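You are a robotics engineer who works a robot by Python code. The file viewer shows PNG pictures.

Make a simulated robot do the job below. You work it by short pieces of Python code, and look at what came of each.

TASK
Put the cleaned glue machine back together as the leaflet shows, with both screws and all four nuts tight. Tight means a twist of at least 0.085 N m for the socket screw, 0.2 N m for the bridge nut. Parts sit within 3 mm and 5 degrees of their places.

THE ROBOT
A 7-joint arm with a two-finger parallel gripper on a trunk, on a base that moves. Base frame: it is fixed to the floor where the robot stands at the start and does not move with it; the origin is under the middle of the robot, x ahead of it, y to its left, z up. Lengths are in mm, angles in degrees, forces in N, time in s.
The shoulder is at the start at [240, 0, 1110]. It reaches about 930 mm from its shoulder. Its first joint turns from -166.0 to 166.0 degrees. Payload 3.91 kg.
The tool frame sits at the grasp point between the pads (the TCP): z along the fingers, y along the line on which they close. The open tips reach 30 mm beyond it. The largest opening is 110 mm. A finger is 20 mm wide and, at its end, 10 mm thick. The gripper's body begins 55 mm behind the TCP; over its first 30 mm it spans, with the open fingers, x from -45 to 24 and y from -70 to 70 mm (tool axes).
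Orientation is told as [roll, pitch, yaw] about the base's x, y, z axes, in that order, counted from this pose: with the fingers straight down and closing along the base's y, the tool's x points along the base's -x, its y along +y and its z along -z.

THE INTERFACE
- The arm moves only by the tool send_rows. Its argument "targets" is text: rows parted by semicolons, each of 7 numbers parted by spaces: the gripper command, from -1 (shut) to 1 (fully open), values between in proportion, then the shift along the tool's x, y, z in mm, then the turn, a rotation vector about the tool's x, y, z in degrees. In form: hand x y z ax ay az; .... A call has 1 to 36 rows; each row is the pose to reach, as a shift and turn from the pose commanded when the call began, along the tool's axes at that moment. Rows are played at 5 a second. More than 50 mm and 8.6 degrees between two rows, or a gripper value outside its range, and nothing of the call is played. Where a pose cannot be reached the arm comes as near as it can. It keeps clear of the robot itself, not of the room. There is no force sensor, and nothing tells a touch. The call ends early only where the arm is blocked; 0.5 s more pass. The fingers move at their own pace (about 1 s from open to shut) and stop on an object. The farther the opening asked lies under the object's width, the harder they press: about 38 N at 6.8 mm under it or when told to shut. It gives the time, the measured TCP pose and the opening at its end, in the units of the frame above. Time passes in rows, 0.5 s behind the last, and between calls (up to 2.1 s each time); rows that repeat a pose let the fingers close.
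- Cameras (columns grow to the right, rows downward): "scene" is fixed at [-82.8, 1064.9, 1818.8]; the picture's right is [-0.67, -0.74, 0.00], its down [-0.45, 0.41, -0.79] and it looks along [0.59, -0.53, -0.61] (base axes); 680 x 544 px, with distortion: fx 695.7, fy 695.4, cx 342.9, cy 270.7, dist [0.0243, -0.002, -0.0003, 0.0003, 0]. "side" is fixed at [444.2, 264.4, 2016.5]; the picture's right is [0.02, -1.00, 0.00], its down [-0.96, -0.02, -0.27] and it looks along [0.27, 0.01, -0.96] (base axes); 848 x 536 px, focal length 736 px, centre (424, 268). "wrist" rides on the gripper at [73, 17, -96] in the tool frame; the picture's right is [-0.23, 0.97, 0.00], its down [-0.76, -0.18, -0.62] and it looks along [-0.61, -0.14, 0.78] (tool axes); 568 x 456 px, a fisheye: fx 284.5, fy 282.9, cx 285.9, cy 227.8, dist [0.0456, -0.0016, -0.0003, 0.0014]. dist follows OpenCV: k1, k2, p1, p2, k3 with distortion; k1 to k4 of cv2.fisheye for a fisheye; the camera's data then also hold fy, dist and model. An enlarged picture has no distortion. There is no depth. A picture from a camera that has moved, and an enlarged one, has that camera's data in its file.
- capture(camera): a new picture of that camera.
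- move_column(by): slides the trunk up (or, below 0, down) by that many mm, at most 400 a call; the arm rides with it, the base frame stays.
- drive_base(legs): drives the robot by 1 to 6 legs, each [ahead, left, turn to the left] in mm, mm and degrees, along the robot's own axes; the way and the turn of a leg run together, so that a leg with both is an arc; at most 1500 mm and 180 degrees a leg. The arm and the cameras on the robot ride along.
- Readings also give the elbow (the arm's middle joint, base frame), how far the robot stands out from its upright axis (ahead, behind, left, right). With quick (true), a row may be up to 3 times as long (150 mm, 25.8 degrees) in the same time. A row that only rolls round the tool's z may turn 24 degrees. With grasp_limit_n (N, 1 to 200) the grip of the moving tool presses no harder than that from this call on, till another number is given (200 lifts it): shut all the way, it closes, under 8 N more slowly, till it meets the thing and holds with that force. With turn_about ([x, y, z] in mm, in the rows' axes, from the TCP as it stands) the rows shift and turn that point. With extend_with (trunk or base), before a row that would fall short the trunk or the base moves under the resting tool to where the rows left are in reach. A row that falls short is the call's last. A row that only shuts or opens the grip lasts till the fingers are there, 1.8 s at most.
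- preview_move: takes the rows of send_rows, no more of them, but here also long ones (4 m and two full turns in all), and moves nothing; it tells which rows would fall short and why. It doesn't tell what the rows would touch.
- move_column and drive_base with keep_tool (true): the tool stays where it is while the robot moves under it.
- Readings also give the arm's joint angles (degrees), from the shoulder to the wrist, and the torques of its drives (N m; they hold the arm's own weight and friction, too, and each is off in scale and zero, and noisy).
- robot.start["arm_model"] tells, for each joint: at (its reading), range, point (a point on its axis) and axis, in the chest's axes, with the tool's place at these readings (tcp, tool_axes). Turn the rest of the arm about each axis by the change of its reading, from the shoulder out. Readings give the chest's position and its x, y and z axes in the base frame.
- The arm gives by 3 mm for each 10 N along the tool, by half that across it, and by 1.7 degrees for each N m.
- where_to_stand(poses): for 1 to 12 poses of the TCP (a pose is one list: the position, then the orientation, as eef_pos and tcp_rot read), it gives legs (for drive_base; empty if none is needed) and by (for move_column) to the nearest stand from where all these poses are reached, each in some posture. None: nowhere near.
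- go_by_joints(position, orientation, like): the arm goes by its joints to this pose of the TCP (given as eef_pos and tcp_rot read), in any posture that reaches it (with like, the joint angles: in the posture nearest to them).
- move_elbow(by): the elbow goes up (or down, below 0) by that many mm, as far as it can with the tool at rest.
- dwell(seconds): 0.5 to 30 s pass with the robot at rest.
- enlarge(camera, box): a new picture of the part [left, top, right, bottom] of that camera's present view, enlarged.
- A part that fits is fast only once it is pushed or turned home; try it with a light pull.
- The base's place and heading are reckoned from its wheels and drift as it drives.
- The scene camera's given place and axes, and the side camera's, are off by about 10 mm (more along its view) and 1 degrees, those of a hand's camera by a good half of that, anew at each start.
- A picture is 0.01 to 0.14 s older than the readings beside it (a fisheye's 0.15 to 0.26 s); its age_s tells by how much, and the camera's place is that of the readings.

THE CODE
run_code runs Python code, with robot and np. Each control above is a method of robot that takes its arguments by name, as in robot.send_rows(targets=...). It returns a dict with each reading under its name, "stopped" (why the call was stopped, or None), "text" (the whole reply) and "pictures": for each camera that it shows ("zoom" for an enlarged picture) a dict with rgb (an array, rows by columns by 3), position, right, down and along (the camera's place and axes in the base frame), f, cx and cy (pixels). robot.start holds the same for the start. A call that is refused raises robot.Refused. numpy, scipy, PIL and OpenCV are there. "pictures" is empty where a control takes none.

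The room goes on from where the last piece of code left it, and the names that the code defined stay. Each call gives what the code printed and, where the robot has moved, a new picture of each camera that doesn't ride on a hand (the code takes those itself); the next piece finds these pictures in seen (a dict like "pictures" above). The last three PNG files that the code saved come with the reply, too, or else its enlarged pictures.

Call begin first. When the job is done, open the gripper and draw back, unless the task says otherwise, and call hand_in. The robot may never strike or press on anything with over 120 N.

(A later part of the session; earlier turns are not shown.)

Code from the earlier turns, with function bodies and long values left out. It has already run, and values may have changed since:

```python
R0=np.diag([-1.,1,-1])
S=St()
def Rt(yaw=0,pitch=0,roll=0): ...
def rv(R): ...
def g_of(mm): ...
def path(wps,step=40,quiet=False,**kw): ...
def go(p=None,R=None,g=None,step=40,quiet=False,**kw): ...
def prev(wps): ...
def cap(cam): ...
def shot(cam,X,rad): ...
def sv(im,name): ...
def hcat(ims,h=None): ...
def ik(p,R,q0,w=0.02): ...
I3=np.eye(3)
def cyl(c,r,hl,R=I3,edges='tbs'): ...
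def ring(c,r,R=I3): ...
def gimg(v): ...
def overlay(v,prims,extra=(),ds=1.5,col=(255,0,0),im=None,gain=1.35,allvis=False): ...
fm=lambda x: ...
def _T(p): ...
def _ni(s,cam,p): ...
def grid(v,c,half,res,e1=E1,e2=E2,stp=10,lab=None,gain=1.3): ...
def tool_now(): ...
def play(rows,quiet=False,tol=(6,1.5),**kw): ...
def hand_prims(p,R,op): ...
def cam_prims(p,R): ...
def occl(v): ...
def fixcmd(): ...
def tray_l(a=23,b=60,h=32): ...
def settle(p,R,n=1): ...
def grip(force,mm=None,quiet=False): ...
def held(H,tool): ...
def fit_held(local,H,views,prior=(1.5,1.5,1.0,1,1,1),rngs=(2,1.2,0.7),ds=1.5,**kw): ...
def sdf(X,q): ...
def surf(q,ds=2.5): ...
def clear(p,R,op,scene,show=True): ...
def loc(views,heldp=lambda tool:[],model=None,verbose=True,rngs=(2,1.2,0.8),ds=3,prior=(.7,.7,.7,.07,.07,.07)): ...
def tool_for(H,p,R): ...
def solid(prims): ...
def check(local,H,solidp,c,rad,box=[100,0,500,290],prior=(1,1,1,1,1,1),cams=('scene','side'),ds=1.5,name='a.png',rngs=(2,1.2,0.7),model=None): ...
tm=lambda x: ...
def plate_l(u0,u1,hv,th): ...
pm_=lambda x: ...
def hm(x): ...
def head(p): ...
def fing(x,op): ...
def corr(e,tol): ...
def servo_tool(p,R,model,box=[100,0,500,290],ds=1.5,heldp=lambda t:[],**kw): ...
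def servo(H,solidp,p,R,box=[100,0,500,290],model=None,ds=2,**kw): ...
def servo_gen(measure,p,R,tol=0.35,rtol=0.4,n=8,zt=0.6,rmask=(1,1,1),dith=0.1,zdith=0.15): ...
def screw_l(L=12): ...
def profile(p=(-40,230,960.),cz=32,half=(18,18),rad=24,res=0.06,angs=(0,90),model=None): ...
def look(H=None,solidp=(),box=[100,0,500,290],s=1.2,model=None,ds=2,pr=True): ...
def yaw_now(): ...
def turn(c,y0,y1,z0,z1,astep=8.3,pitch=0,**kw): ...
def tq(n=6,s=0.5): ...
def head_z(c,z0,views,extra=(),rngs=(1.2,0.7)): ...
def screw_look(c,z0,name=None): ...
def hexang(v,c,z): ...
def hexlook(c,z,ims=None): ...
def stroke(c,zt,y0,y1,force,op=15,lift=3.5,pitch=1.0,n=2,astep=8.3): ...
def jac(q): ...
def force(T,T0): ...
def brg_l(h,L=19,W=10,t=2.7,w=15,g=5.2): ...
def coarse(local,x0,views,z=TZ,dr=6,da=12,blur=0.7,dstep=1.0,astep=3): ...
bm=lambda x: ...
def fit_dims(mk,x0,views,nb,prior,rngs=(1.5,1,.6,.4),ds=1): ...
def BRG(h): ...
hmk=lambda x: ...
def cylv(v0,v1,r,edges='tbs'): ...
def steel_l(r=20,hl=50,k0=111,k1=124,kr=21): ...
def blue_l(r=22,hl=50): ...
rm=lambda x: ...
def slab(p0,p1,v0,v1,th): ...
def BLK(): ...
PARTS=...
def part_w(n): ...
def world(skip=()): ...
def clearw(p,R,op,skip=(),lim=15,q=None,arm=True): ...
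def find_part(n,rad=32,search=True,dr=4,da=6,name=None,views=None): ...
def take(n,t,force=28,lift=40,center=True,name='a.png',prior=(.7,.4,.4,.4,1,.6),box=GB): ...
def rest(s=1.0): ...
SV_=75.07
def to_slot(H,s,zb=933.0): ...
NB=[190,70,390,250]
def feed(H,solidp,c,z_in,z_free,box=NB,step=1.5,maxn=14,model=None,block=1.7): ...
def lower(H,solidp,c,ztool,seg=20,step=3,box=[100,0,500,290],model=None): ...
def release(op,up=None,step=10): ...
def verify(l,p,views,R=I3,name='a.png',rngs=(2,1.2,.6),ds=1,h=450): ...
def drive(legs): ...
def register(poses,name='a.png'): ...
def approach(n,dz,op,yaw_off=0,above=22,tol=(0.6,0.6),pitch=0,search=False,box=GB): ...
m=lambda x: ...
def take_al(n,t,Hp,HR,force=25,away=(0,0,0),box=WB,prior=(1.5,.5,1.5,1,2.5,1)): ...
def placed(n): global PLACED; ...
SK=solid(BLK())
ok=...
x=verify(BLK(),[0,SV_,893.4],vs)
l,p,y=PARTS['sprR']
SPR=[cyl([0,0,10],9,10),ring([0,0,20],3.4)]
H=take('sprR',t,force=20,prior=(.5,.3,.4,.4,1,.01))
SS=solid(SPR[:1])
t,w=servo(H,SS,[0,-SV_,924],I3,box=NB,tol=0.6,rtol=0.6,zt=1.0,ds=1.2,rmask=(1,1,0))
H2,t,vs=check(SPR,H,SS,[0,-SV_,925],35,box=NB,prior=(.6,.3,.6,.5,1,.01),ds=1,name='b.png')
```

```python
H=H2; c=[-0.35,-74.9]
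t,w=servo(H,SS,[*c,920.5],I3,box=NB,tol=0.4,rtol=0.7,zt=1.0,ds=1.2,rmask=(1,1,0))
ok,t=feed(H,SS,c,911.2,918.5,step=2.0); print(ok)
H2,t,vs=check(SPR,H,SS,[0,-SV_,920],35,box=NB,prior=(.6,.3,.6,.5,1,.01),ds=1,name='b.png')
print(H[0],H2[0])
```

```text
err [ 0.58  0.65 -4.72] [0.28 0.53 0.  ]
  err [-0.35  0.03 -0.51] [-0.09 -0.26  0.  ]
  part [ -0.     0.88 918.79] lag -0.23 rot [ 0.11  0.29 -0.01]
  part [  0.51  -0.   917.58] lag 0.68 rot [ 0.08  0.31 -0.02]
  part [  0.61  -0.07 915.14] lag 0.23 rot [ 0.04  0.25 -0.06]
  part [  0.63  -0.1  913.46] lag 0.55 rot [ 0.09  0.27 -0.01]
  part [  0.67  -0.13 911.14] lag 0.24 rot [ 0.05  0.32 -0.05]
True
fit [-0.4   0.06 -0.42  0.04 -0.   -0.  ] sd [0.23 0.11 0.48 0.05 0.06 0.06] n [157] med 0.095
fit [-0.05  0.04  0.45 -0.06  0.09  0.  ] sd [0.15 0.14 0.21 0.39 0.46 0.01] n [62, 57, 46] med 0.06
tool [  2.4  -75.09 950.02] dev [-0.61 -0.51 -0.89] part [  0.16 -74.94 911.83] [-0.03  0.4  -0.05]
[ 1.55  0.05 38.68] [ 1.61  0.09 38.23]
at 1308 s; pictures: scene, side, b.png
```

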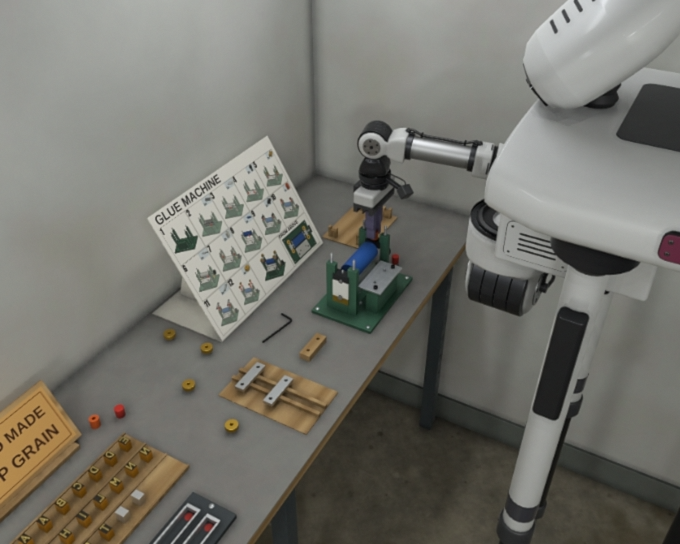

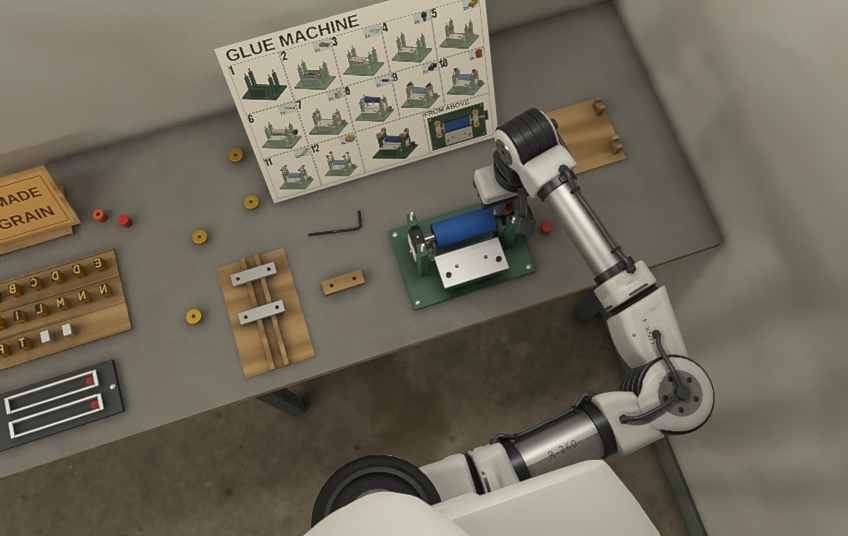

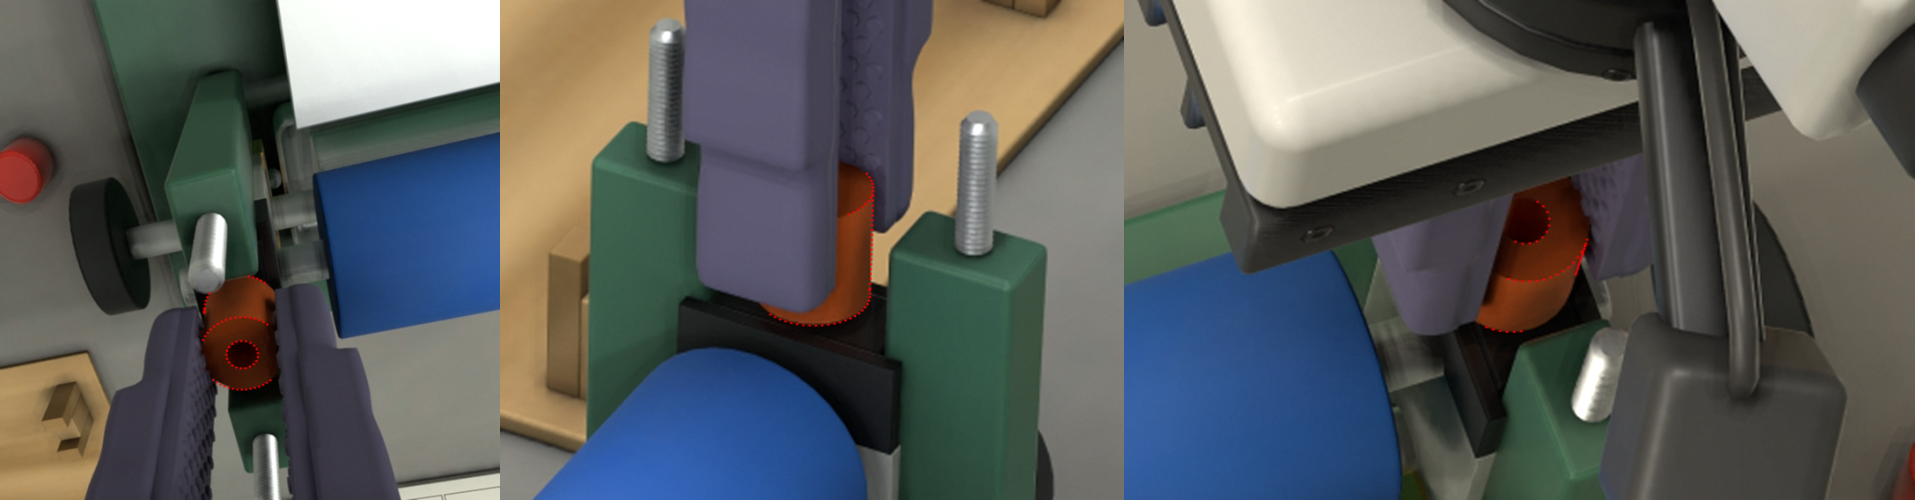

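```python
H=H2
for d in (1.8,1.4):
    go(S.p+[-0.15,0,-d],step=1.2,quiet=True); t,w=look(H,SS,box=NB,ds=1.2); print(S.last['joint torques'])
path([(None,None,g_of(27)),(None,)],quiet=True); rest(0.8); print(S.last['opening'])
path([(S.p+[0,0,15],None,None,3),([S.p[0],S.p[1],1010],None,None,20)],quiet=True)
t,w=look(box=NB,ds=1.2); vs=[w,shot('scene',[0,-SV_,920],35),shot('side',[0,-SV_,920],35)]
for q in vs: q.tool=t
x=verify(SPR,[0,-SV_,909.5],vs)
PARTS['sprR'][1]=np.array([0,-SV_,909.5])+x[:3]; PARTS['sprR'][0]=SPR[:1]; placed('sprR')
l,p,y=PARTS['sprL']
wps=[([40,100,1030],Rt(0),g_of(30)),([70,200,1030],),([100,380,1030],),([170,540,980],Rt(20)),([p[0],p[1],900],Rt(30)),(p+[0,0,40],)]
prev(wps)
for yy in (0,20,30,45): clearw(p+[0,0,40],Rt(yy),30,['sprL'],lim=30,q=ik(p+[0,0,40],Rt(yy),np.array([0,80,-92,40,85,-84,40.]))[0])
```

```text
tool [  2.   -74.56 948.1 ] dev [-0.86  0.03 -1.01] drot [ 0.06  0.19 -0.02] part [ -0.22 -74.36 909.9 ] op 16.0
[-0.04, 15.5, 8.69, 0.72, 0.05, -0.16, -0.03]
tool [  2.15 -74.62 947.07] dev [-0.56 -0.03 -0.64] drot [ 0.03  0.22 -0.05] part [ -0.09 -74.44 908.88] op 16.0
[0.02, 15.07, 8.25, 0.63, 0.03, -0.22, 0.05]
26.9
tool [  -0.38  -75.38 1011.  ] dev [-3.08 -0.79  1.  ] drot [ 0.08  0.06 -0.04] op 26.9
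fit [-0.45  0.86 -0.44  0.23  0.44 -0.  ] sd [0.19 0.16 0.15 0.56 0.59 3.  ] n [116, 106, 99] med 0.068
every row is in reach
clear {'tipA/table': 9.5, 'tipA/redL': 10.5, 'fingA/redL': 21.1, 'tipB/table': 9.5, 'tipB/sign': 0.0, 'fingB/sign': 2.0, 'carB/sign': 23.1, 'body/sign': 17.9, 'sidebox/sign': 1.0} [-18  81 -90  22  87 -82  40]
clear {'tipA/table': 9.5, 'tipA/redL': 16.7, 'fingA/redL': 25.4, 'tipB/table': 9.5, 'tipB/sign': -2.2, 'fingB/sign': 9.1, 'carB/sign': 29.2, 'body/sign': 23.6, 'sidebox/sign': 6.3} [-18  81 -90  22  87 -82  20]
clear {'tipA/table': 9.5, 'tipA/redL': 21.1, 'fingA/redL': 28.5, 'tipB/table': 9.5, 'tipB/sign': -0.2, 'fingB/sign': 12.1, 'body/sign': 24.7, 'sidebox/sign': 7.0} [-18  81 -90  22  87 -82  10]
clear {'tipA/table': 9.5, 'tipA/sign': 28.5, 'tipA/redL': 25.8, 'fingA/sign': 28.1, 'tipB/table': 9.5, 'tipB/sign': 4.5, 'fingB/sign': 15.8, 'body/sign': 23.9, 'sidebox/sign': 5.4} [-18  81 -90  22  87 -82  -5]
at 1316 s; pictures: scene, side, a.png
```

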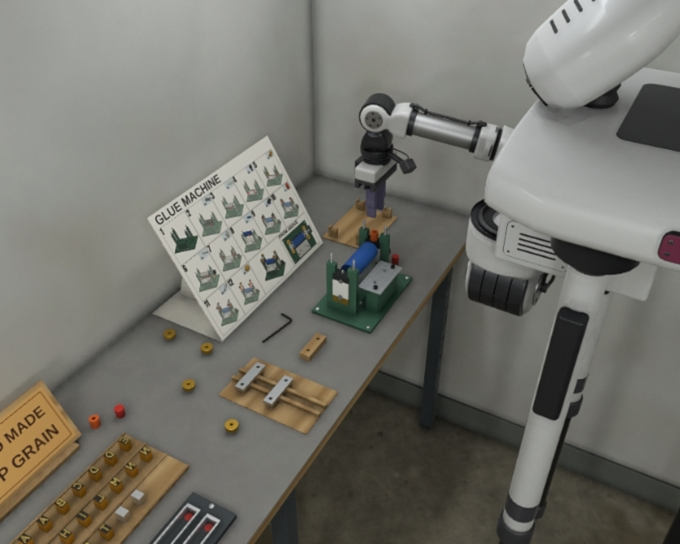

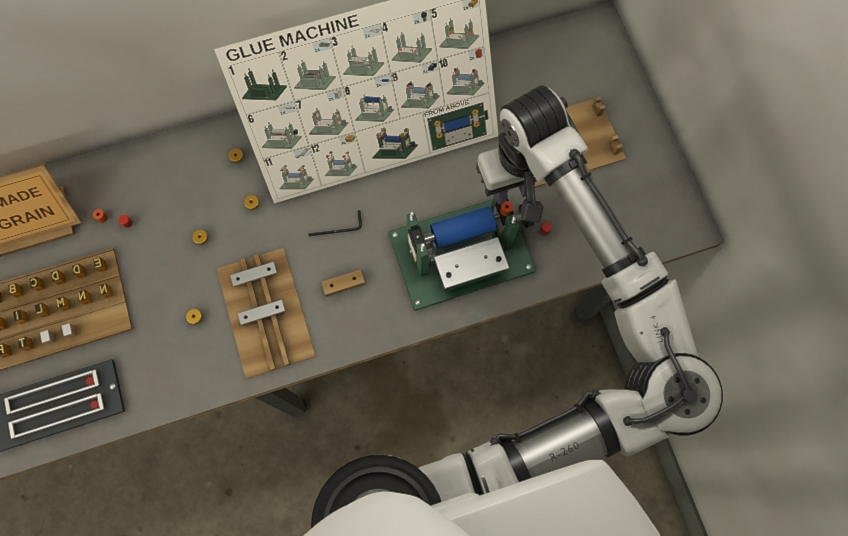

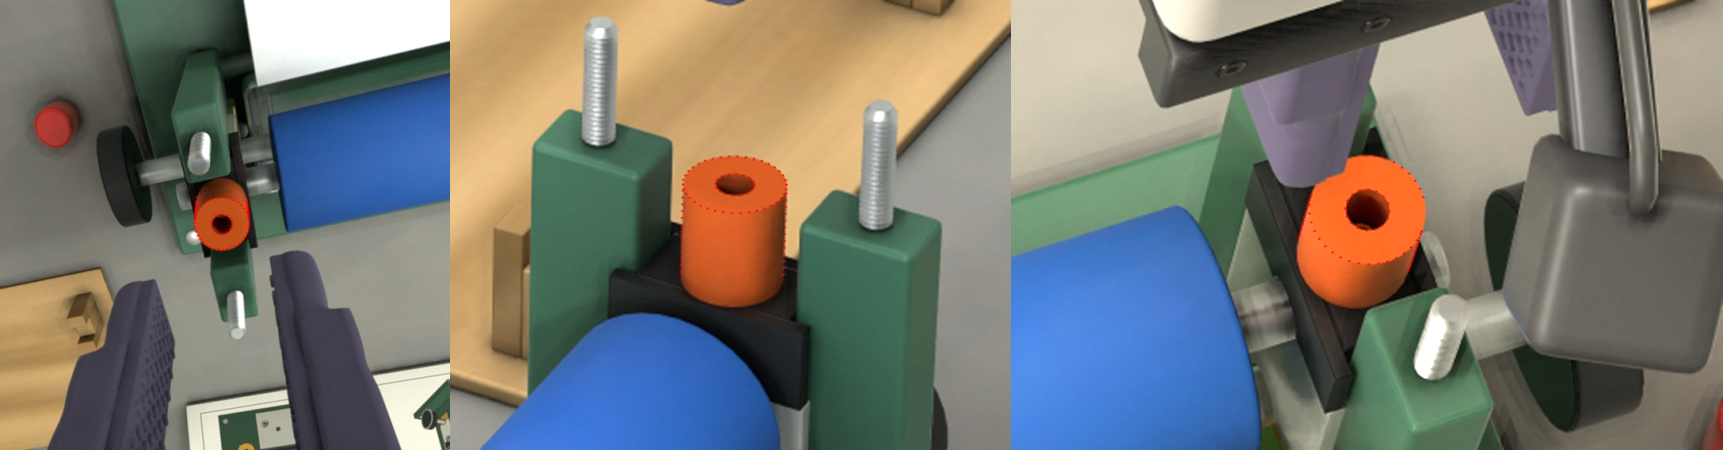

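```python
Wd=world()
for k in ('sign','redL','leaflet'):
    if k in Wd:
        for q in Wd[k]: print(k,q['t'],q['c'],q['h'],rv(q['R']))
print(Wd.keys())
for yy,pi in [(90,0),(90,-10),(90,-15),(70,-10),(60,-10),(-90,0),(-70,0),(-90,10)]:
    Rg=Rt(yy,pi); pg=p+[0,0,10]-Rg[:,2]*30
    print(yy,pi,end=' '); clearw(pg,Rg,28,['sprL'],lim=25,q=ik(pg,Rg,np.array([0,80,-92,40,85,-84,40.-yy]))[0])
vs=[shot('scene',p+[0,20,20],70),shot('side',p+[0,20,20],70)]
sv(hcat([overlay(q,[dict(s,e=None) for s in Wd['sign']]+part_w('sprL'),ds=2) for q in vs],600),'a.png')
```

```text
sign b [280.84 753.   852.78] [ 12.5  147.    70.33] [ 0.   29.85  0.  ]
redL c [220. 539. 808.] [ 9.5  9.5 10.5] [0. 0. 0.]
dict_keys(['table', 'wallR', 'wallB', 'leaf', 'sign', 'types', 'rack', 'holder', 'key', 'rollrack', 'redR', 'redL', 'frame', 'placed', 'sprL', 'nut1', 'nut2', 'nut3', 'nut4'])
90 0 clear {'tipA/table': 9.5, 'tipA/sign': 15.0, 'fingA/sign': 14.5, 'carA/sign': 15.7, 'tipB/table': 9.5, 'tipB/sign': 17.3, 'tipB/redL': 20.5, 'body/sign': 1.5, 'sidebox/sign': 16.6} [-18  81 -90  22  86 -82 -50]
90 -10 clear {'tipA/table': 7.6, 'tipA/sign': 15.1, 'fingA/sign': 19.9, 'tipB/table': 7.6, 'tipB/sign': 17.8, 'tipB/redL': 18.3, 'fingB/redL': 22.9, 'body/sign': 16.5, 'sidebox/sign': 19.5} [ -6  79 -87  39  88 -77 -46]
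90 -15 clear {'tipA/table': 6.7, 'tipA/sign': 15.2, 'fingA/sign': 22.7, 'tipB/table': 6.7, 'tipB/sign': 18.2, 'tipB/redL': 16.8, 'fingB/redL': 20.3, 'body/sign': 24.2, 'sidebox/sign': 21.4} [ -2  78 -85  44  89 -74 -46]
70 -10 clear {'tipA/table': 7.6, 'tipA/sign': 20.4, 'fingA/sign': 24.9, 'tipB/table': 7.6, 'tipB/sign': 12.4, 'tipB/redL': 24.4, 'sidebox/sign': 14.5} [ -4  79 -88  46  85 -74 -21]
60 -10 clear {'tipA/table': 7.6, 'tipA/sign': 23.3, 'tipB/table': 7.6, 'tipB/sign': 9.9, 'fingB/sign': 24.6, 'sidebox/sign': 17.3} [ -3  79 -89  48  83 -74  -9]
-90 0 clear {'tipA/table': 9.5, 'tipA/sign': 17.3, 'tipA/redL': 20.5, 'tipB/table': 9.5, 'tipB/sign': 15.0, 'fingB/sign': 14.5, 'carB/sign': 15.7, 'body/sign': 1.5} [-18  81 -90  22  86 -82 130]
-70 0 clear {'tipA/table': 9.5, 'tipA/sign': 23.1, 'tipA/redL': 13.1, 'fingA/redL': 22.6, 'tipB/table': 9.5, 'tipB/sign': 7.1, 'fingB/sign': 5.3, 'carB/sign': 14.7, 'body/sign': -2.9} [-18  81 -90  22  86 -82 110]
-90 10 clear {'tipA/table': 7.6, 'tipA/sign': 17.8, 'tipA/redL': 18.3, 'fingA/redL': 22.9, 'tipB/table': 7.6, 'tipB/sign': 15.1, 'fingB/sign': 19.9, 'body/sign': 16.5} [ -6  79 -87  39  88 -77 134]
at 1316 s; pictures: a.png
```

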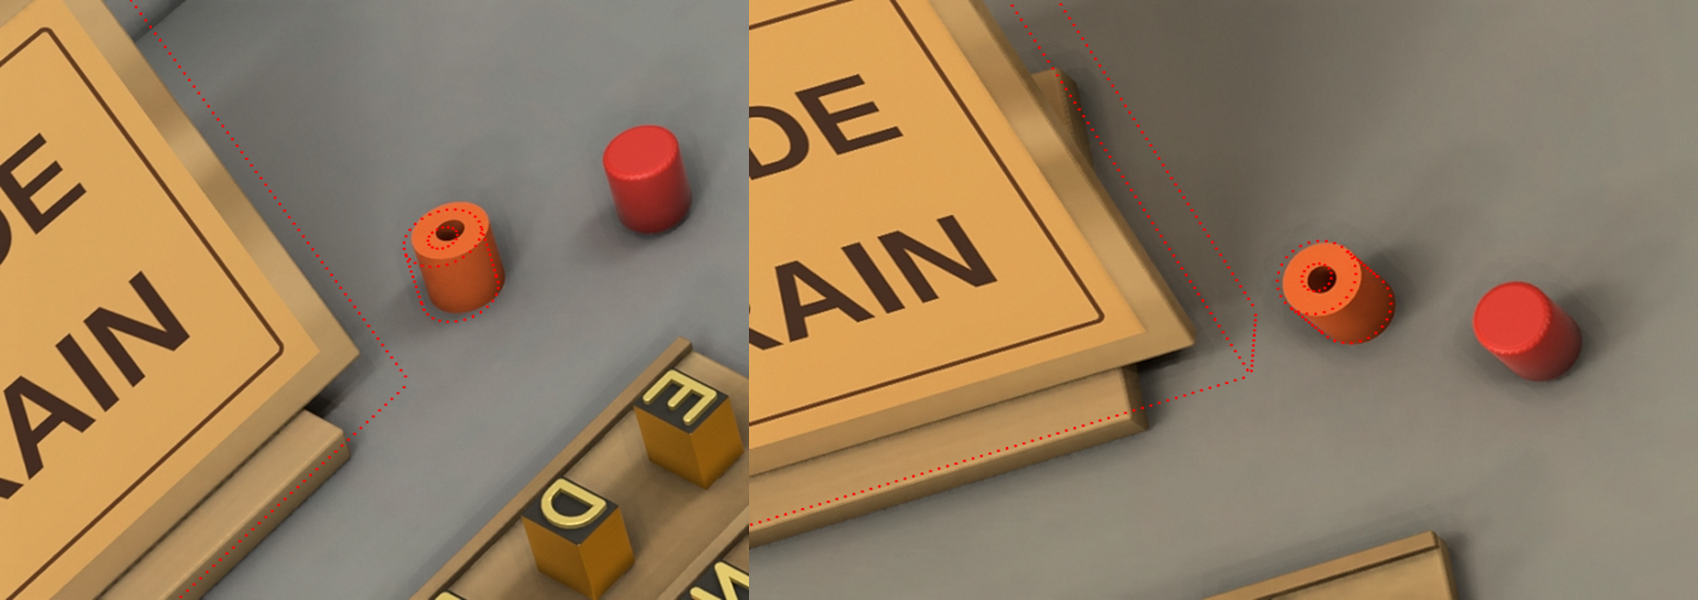

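```python
PARTS['sprL'][2]=0
Rg=Rt(70,-10); pg=p+[0,0,10]-Rg[:,2]*30; print(pg)
wps=[([40,100,1030],Rt(0),g_of(29)),([70,200,1030],),([100,380,1030],Rt(20)),([170,520,990],Rg),([pg[0],pg[1],930],None,None,25)]
prev(wps+[(pg,)])
path(wps); path([([pg[0],pg[1],885],None,None,15)]); rest(1.2)
vs=find_part('sprL',dr=6,da=0); PARTS['sprL'][2]=0
w=cap('wrist')
sv(hcat([overlay(vs[0],part_w('sprL'),ds=1.5),overlay(w,[dict(s,e=None) for s in Wd['sign']]),shot('scene',p+[0,10,60],110).rgb if hasattr(w,'rgb') else overlay(shot('scene',p+[0,10,60],110),[])],500),'a.png')
```

```text
[242.52 575.1  837.84]
every row is in reach
t1322 cmd [242.52 575.1  930.  ] dev [ 0.57 -0.72 -1.46] drot [ 0.32 -0.01 -0.12] open 29.2 q [ -1  84 -84  51  85 -81 -19] elb [ -22.  281. 1131.]
t1323 cmd [242.52 575.1  885.  ] dev [-0.71  0.78  1.04] drot [ 0.28 -0.1  -0.13] open 29.2 q [ -2  81 -85  49  83 -78 -19] elb [ -25.  284. 1106.]
fit [242.48 580.3   -0.  ] sd [0.08 0.09 5.  ] n [148] med 0.036
at 1324 s; pictures: scene, side, a.png
```

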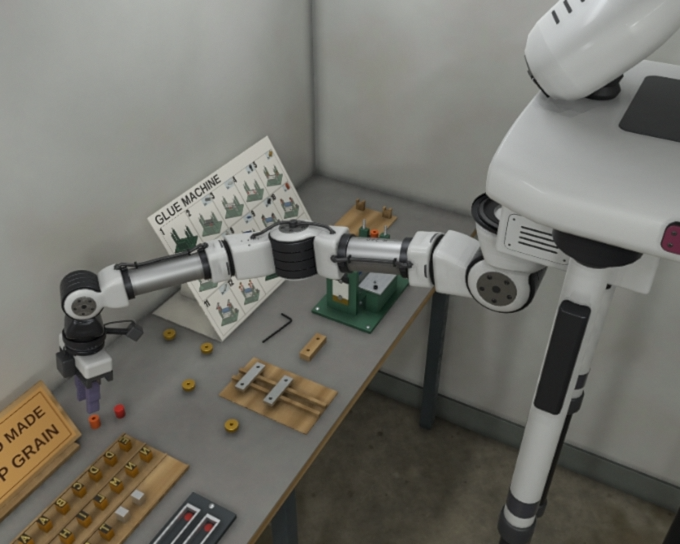

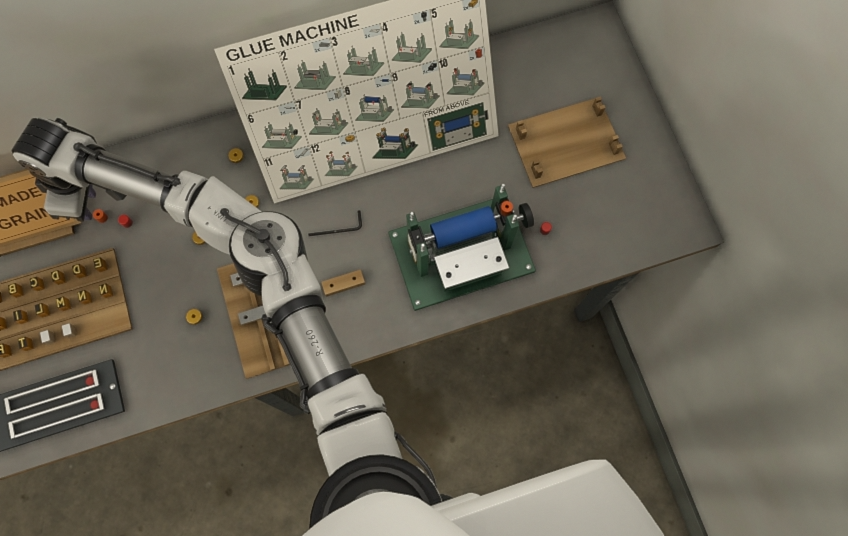

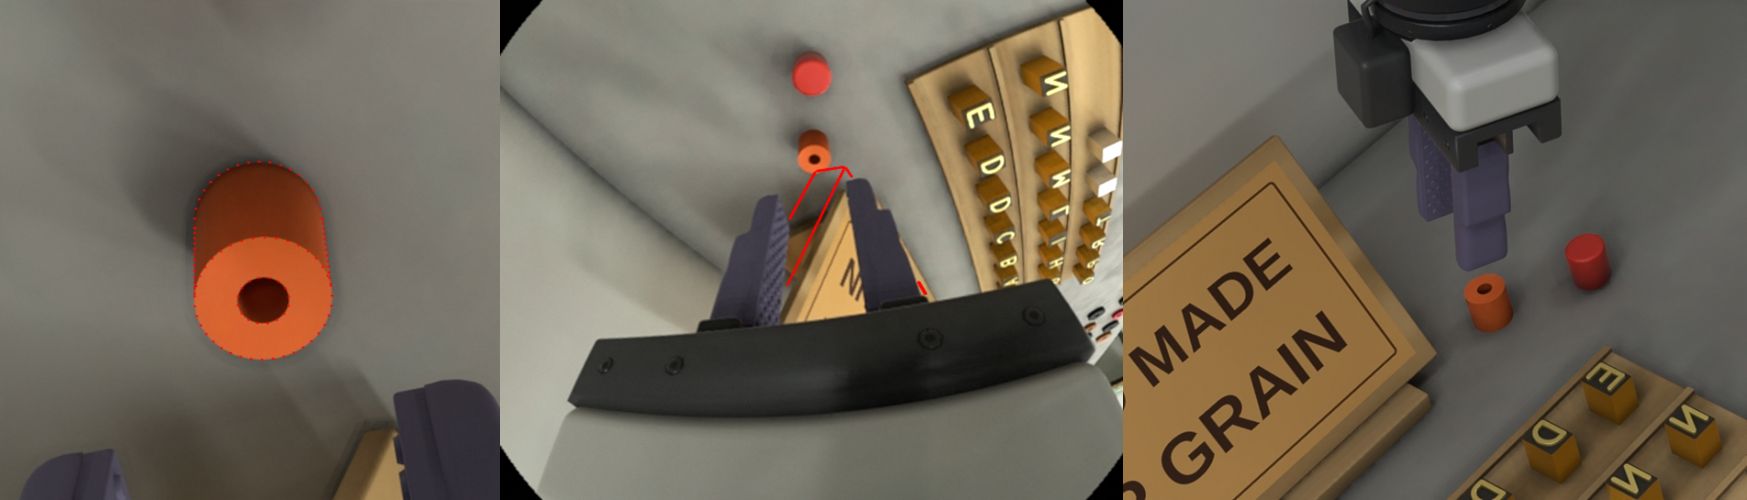

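```python
PARTS['sprL'][2]=70
t,w=approach('sprL',39.5,29,pitch=-10)
PARTS['sprL'][2]=70
H=take('sprL',t,force=20,prior=(.5,.3,.4,.4,1,.01),lift=50)
print(H[0],rv(H[1]@R0.T))
```

```text
clear {'tipA/table': 7.1, 'tipB/table': 7.1, 'tipB/sign': 12.9} [ -3  77 -86  46  82 -74 -21]
fit [242.9  580.09  70.  ] sd [0.08 0.1  5.  ] n [146] med 0.052
  err [-0.92 -0.11 -1.05] [-0.34  0.12  0.06]
  err [-0.33 -0.3   0.36] [ 0.37 -0.13  0.14]
opening 16.8
fit [ 0.22  0.04  0.04 -0.01 -0.32 -0.  ] sd [0.27 0.13 0.31 0.34 0.56 0.01] n [102] med 0.037
H [ 1.71  0.   38.95] -> [ 1.49  0.04 38.95] part rot [ 0.14 -0.29 70.07]
[ 1.49  0.04 38.95] [-0.    9.28 -0.14]
at 1336 s; pictures: scene, side, a.png
```

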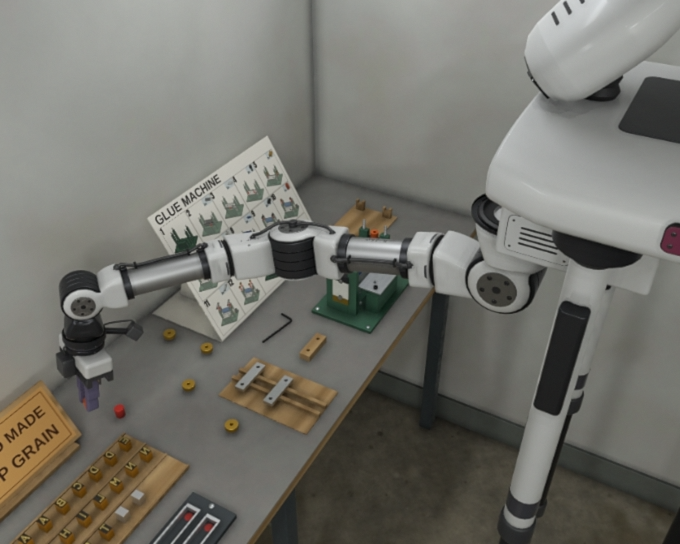

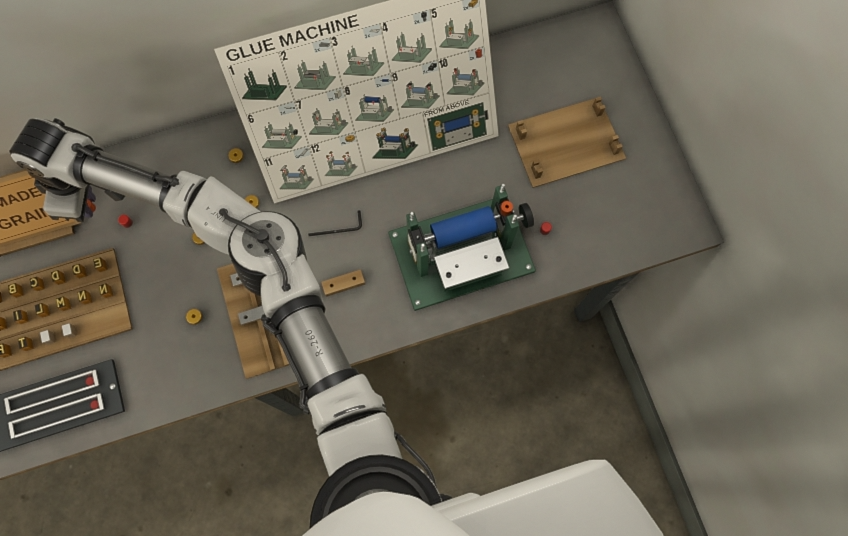

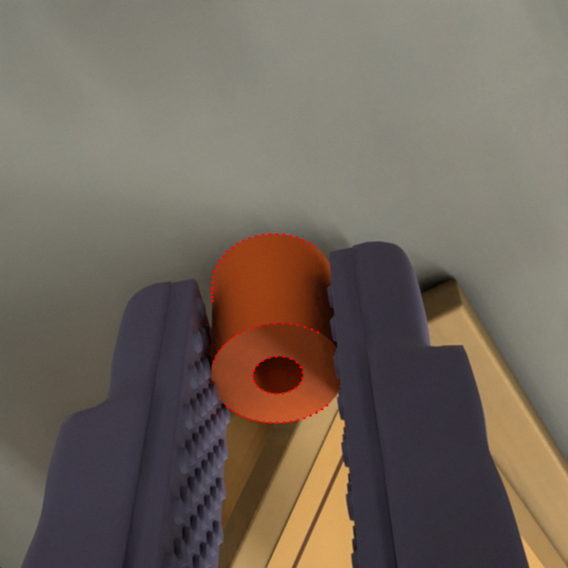

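```python
pt,Rp=tool_for(H,[0,SV_,925],I3); print(pt,rv(Rp@R0.T)); clearw(pt+[0,0,-15],Rp,18,['sprL'],q=ik(pt,Rp,np.array([84,90,-85,121,93,-94,37.]))[0])
wps=[([215,555,950],None,None,25),([170,520,1000],),([100,380,1030],Rt(20,-10)),([70,200,1030],Rp),([pt[0],pt[1],1020],)]
prev(wps); path(wps)
pt,Rp=to_slot(H,+1,zb=925)
t,w=servo(H,SS,[0,SV_,925],I3,box=NB,tol=0.7,rtol=0.7,zt=1.5,ds=1.2,rmask=(1,1,0))
H2,t,vs=check(SPR,H,SS,[0,SV_,925],35,box=NB,prior=(.6,.3,.6,.5,1,.01),ds=1,name='b.png')
print(H[0],H2[0])
```

```text
[ -4.81  75.04 963.68] [-0.   -9.28 -0.14]
clear {'tipA/frame': 3.6, 'tipA/placed': 6.0, 'fingA/frame': 10.0, 'tipB/frame': 3.6, 'tipB/placed': 6.8, 'fingB/frame': 10.1} [ 89  86 -87 128  83 -87  39]
every row is in reach
t1341 cmd [  -4.81   75.04 1020.  ] dev [-0.15 -2.59 -0.96] drot [ 0.29 -0.12 -0.15] open 16.8 q [ 88  84 -77 127  88 -96  38] elb [-333. -123. 1135.]
t1343 cmd [ -4.81  75.04 971.68] dev [ 0.34 -0.86 -0.04] drot [ 0.29 -0.12 -0.15] open 16.8 q [ 89  81 -83 128  82 -93  38] elb [-338. -117. 1107.]
  err [ 0.76  0.96 -8.15] [-0.27  0.08  0.  ]
  err [ 0.38 -0.32 -0.44] [ 0.45 -0.08  0.  ]
fit [-0.61 -0.83 -0.09 -0.04  0.01  0.02] sd [0.24 0.1  0.3  0.05 0.05 0.06] n [251] med 0.127
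fit [-0.38  0.03  0.4   0.01  0.01 -0.  ] sd [0.32 0.16 0.37 0.42 0.62 0.01] n [73, 43, 0] med 0.13
tool [ -4.85  75.62 963.94] dev [-0.84 -0.56  0.41] part [ -0.49  75.38 925.65] [-0.42  0.13 -0.1 ]
[ 1.49  0.04 38.95] [ 1.8   0.07 38.5 ]
at 1346 s; pictures: scene, side, b.png
```

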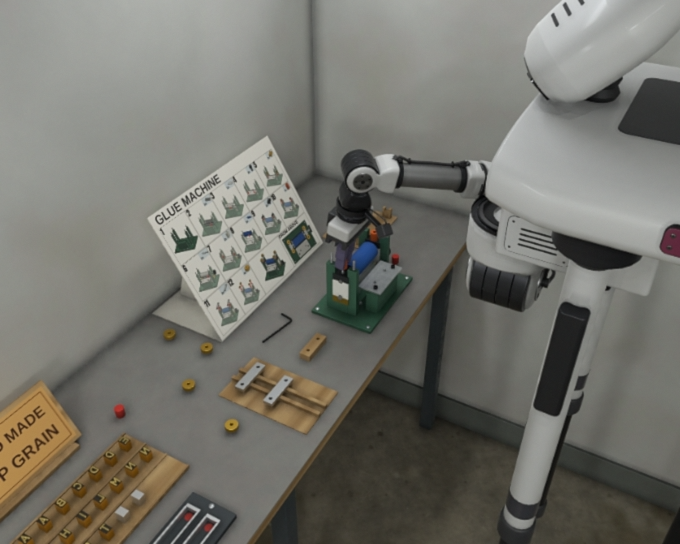

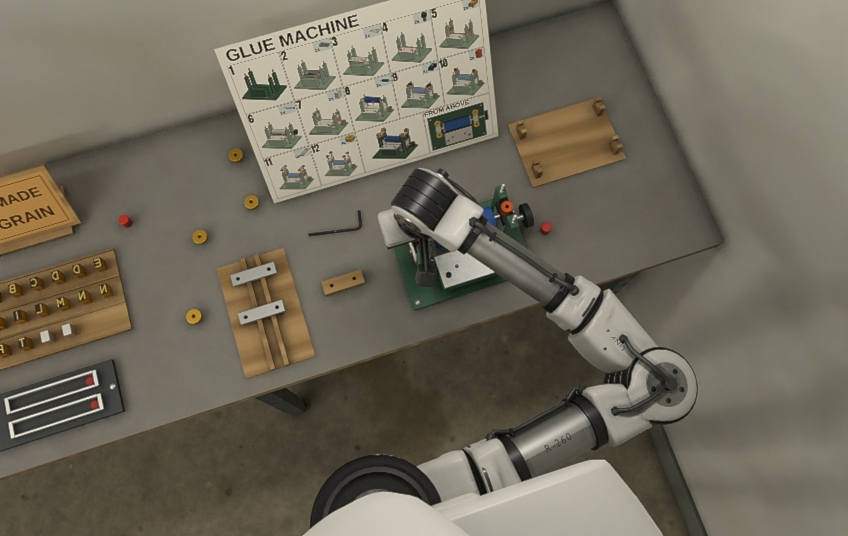

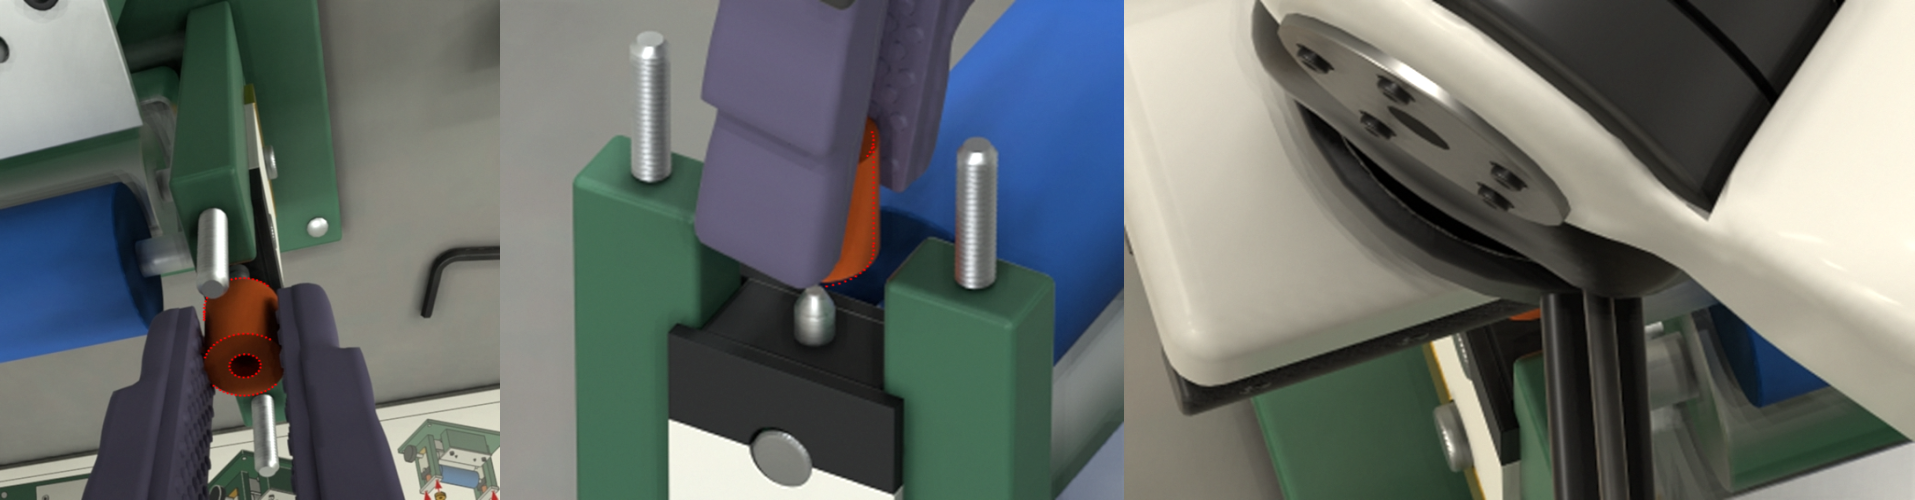

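```python
H=(H2[0]+[0.3,0,-0.4],H2[1]); c=[-0.3,74.7]
t,w=servo(H,SS,[*c,920.5],I3,box=NB,tol=0.4,rtol=0.7,zt=1.0,ds=1.2,rmask=(1,1,0))
ok,t=feed(H,SS,c,911.4,918.5,step=2.0); print(ok)
if ok:
    z=held(H,t)[0][2]
    for d in (max(0.5,z-909.6),1.3):
        go(S.p+[0,0,-d],step=1.2,quiet=True); t,w=look(H,SS,box=NB,ds=1.2); print(S.last['joint torques'])
H2,t,vs=check(SPR,H,SS,[0,SV_,920],35,box=NB,prior=(.6,.3,.6,.5,1,.01),ds=1,name='b.png')
```

```text
err [ 0.79 -0.72 -5.65] [ 0.44 -0.09  0.  ]
  err [-0.13  0.33  1.04] [-0.3   0.02  0.  ]
  part [  0.15  -0.29 918.37] lag 0.95 rot [ 0.27 -0.07 -0.09]
  part [  0.48  -0.22 915.12] lag -0.3 rot [ 0.27 -0.06 -0.11]
  part [  0.28  -0.13 913.3 ] lag -0.13 rot [ 0.25 -0.03 -0.16]
  part [  1.12   0.39 911.15] lag -0.28 rot [ 0.25 -0.03 -0.09]
True
tool [ -4.28  74.42 947.28] dev [-0.86 -1.07 -1.05] drot [ 0.06 -0.08 -0.09] part [ -0.13  74.62 909.35] op 16.8
[0.22, 12.46, 7.4, 1.6, -0.06, 0.0, 0.04]
tool [ -4.31  74.43 946.88] dev [-0.89 -1.05 -0.14] drot [ 0.02 -0.16 -0.08] part [ -0.12  74.62 908.96] op 16.8
[0.23, 12.28, 6.74, 1.46, 0.08, -0.08, -0.01]
fit [ 0.04 -0.28 -0.43 -0.02 -0.01  0.01] sd [0.23 0.1  0.32 0.05 0.06 0.06] n [245] med 0.13
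fit [-0.55  0.03  0.57 -0.09  0.18  0.  ] sd [0.24 0.2  0.25 0.44 0.69 0.01] n [49, 29, 0] med 0.107
tool [ -4.11  74.4  946.88] dev [-0.69 -1.08 -0.15] part [ -0.49  74.61 909.52] [ 0.12  0.05 -0.07]
at 1360 s; pictures: scene, side, b.png
```

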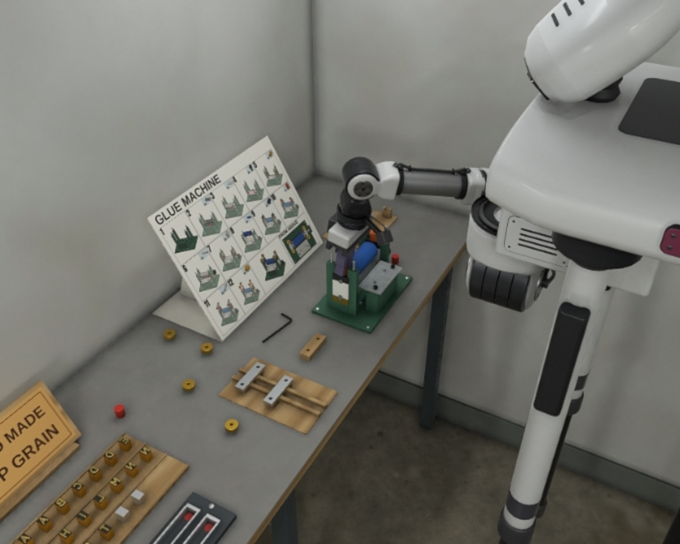

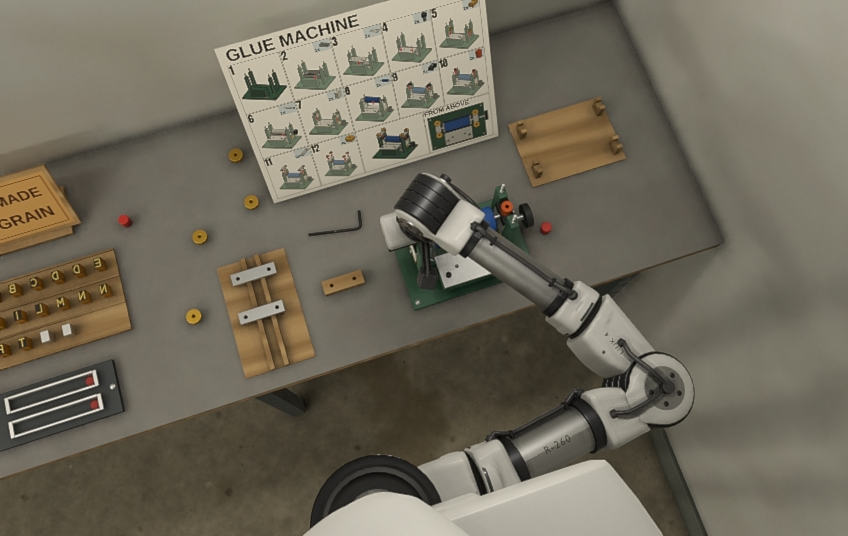

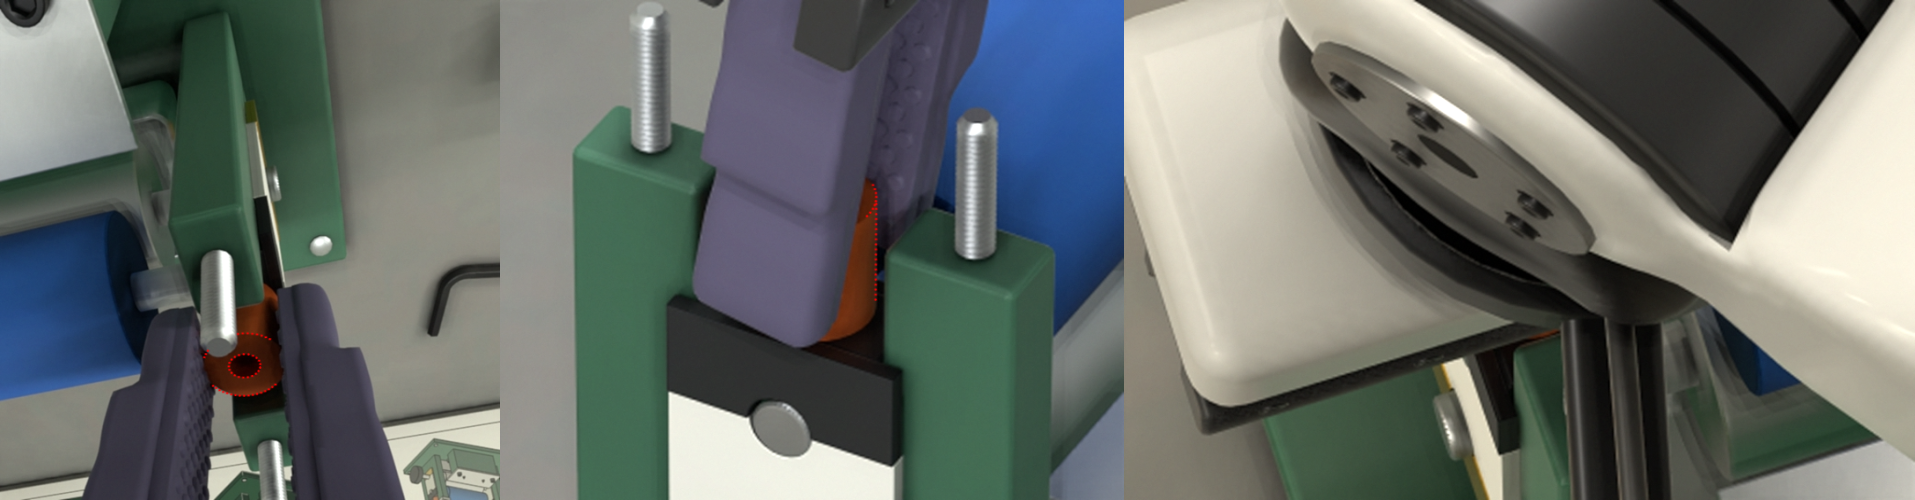

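```python
path([(None,None,g_of(26)),(None,)],quiet=True); rest(0.8)
path([(S.p+[-1,0,15],None,None,3),([S.p[0],S.p[1],1010],None,None,20),([0,SV_,1012],Rt(0))],quiet=True)
t,w=look(box=NB,ds=1.2); vs=[w,shot('scene',[0,SV_,920],35),shot('side',[0,SV_,920],35)]
for q in vs: q.tool=t
x=verify(SPR,[0,SV_,909.5],vs)
PARTS['sprL'][1]=np.array([0,SV_,909.5])+x[:3]; PARTS['sprL'][0]=SPR[:1]; placed('sprL')
a=robot.enlarge(camera='side',box=[270,140,370,200])['pictures']['zoom']['rgb']
b=robot.enlarge(camera='side',box=[215,240,320,345])['pictures']['zoom']['rgb']
sv(hcat([a,b],600),'b.png')
```

```text
tool [  -0.49   74.66 1012.37] dev [-0.49 -0.41  0.37] drot [-0.14 -0.33 -0.28] op 26.0
fit [-0.79 -0.15 -0.02  0.4   0.49 -0.  ] sd [0.21 0.18 0.16 0.62 0.69 3.  ] n [118, 113, 3] med 0.088
at 1366 s; pictures: scene, side, a.png, b.png
```

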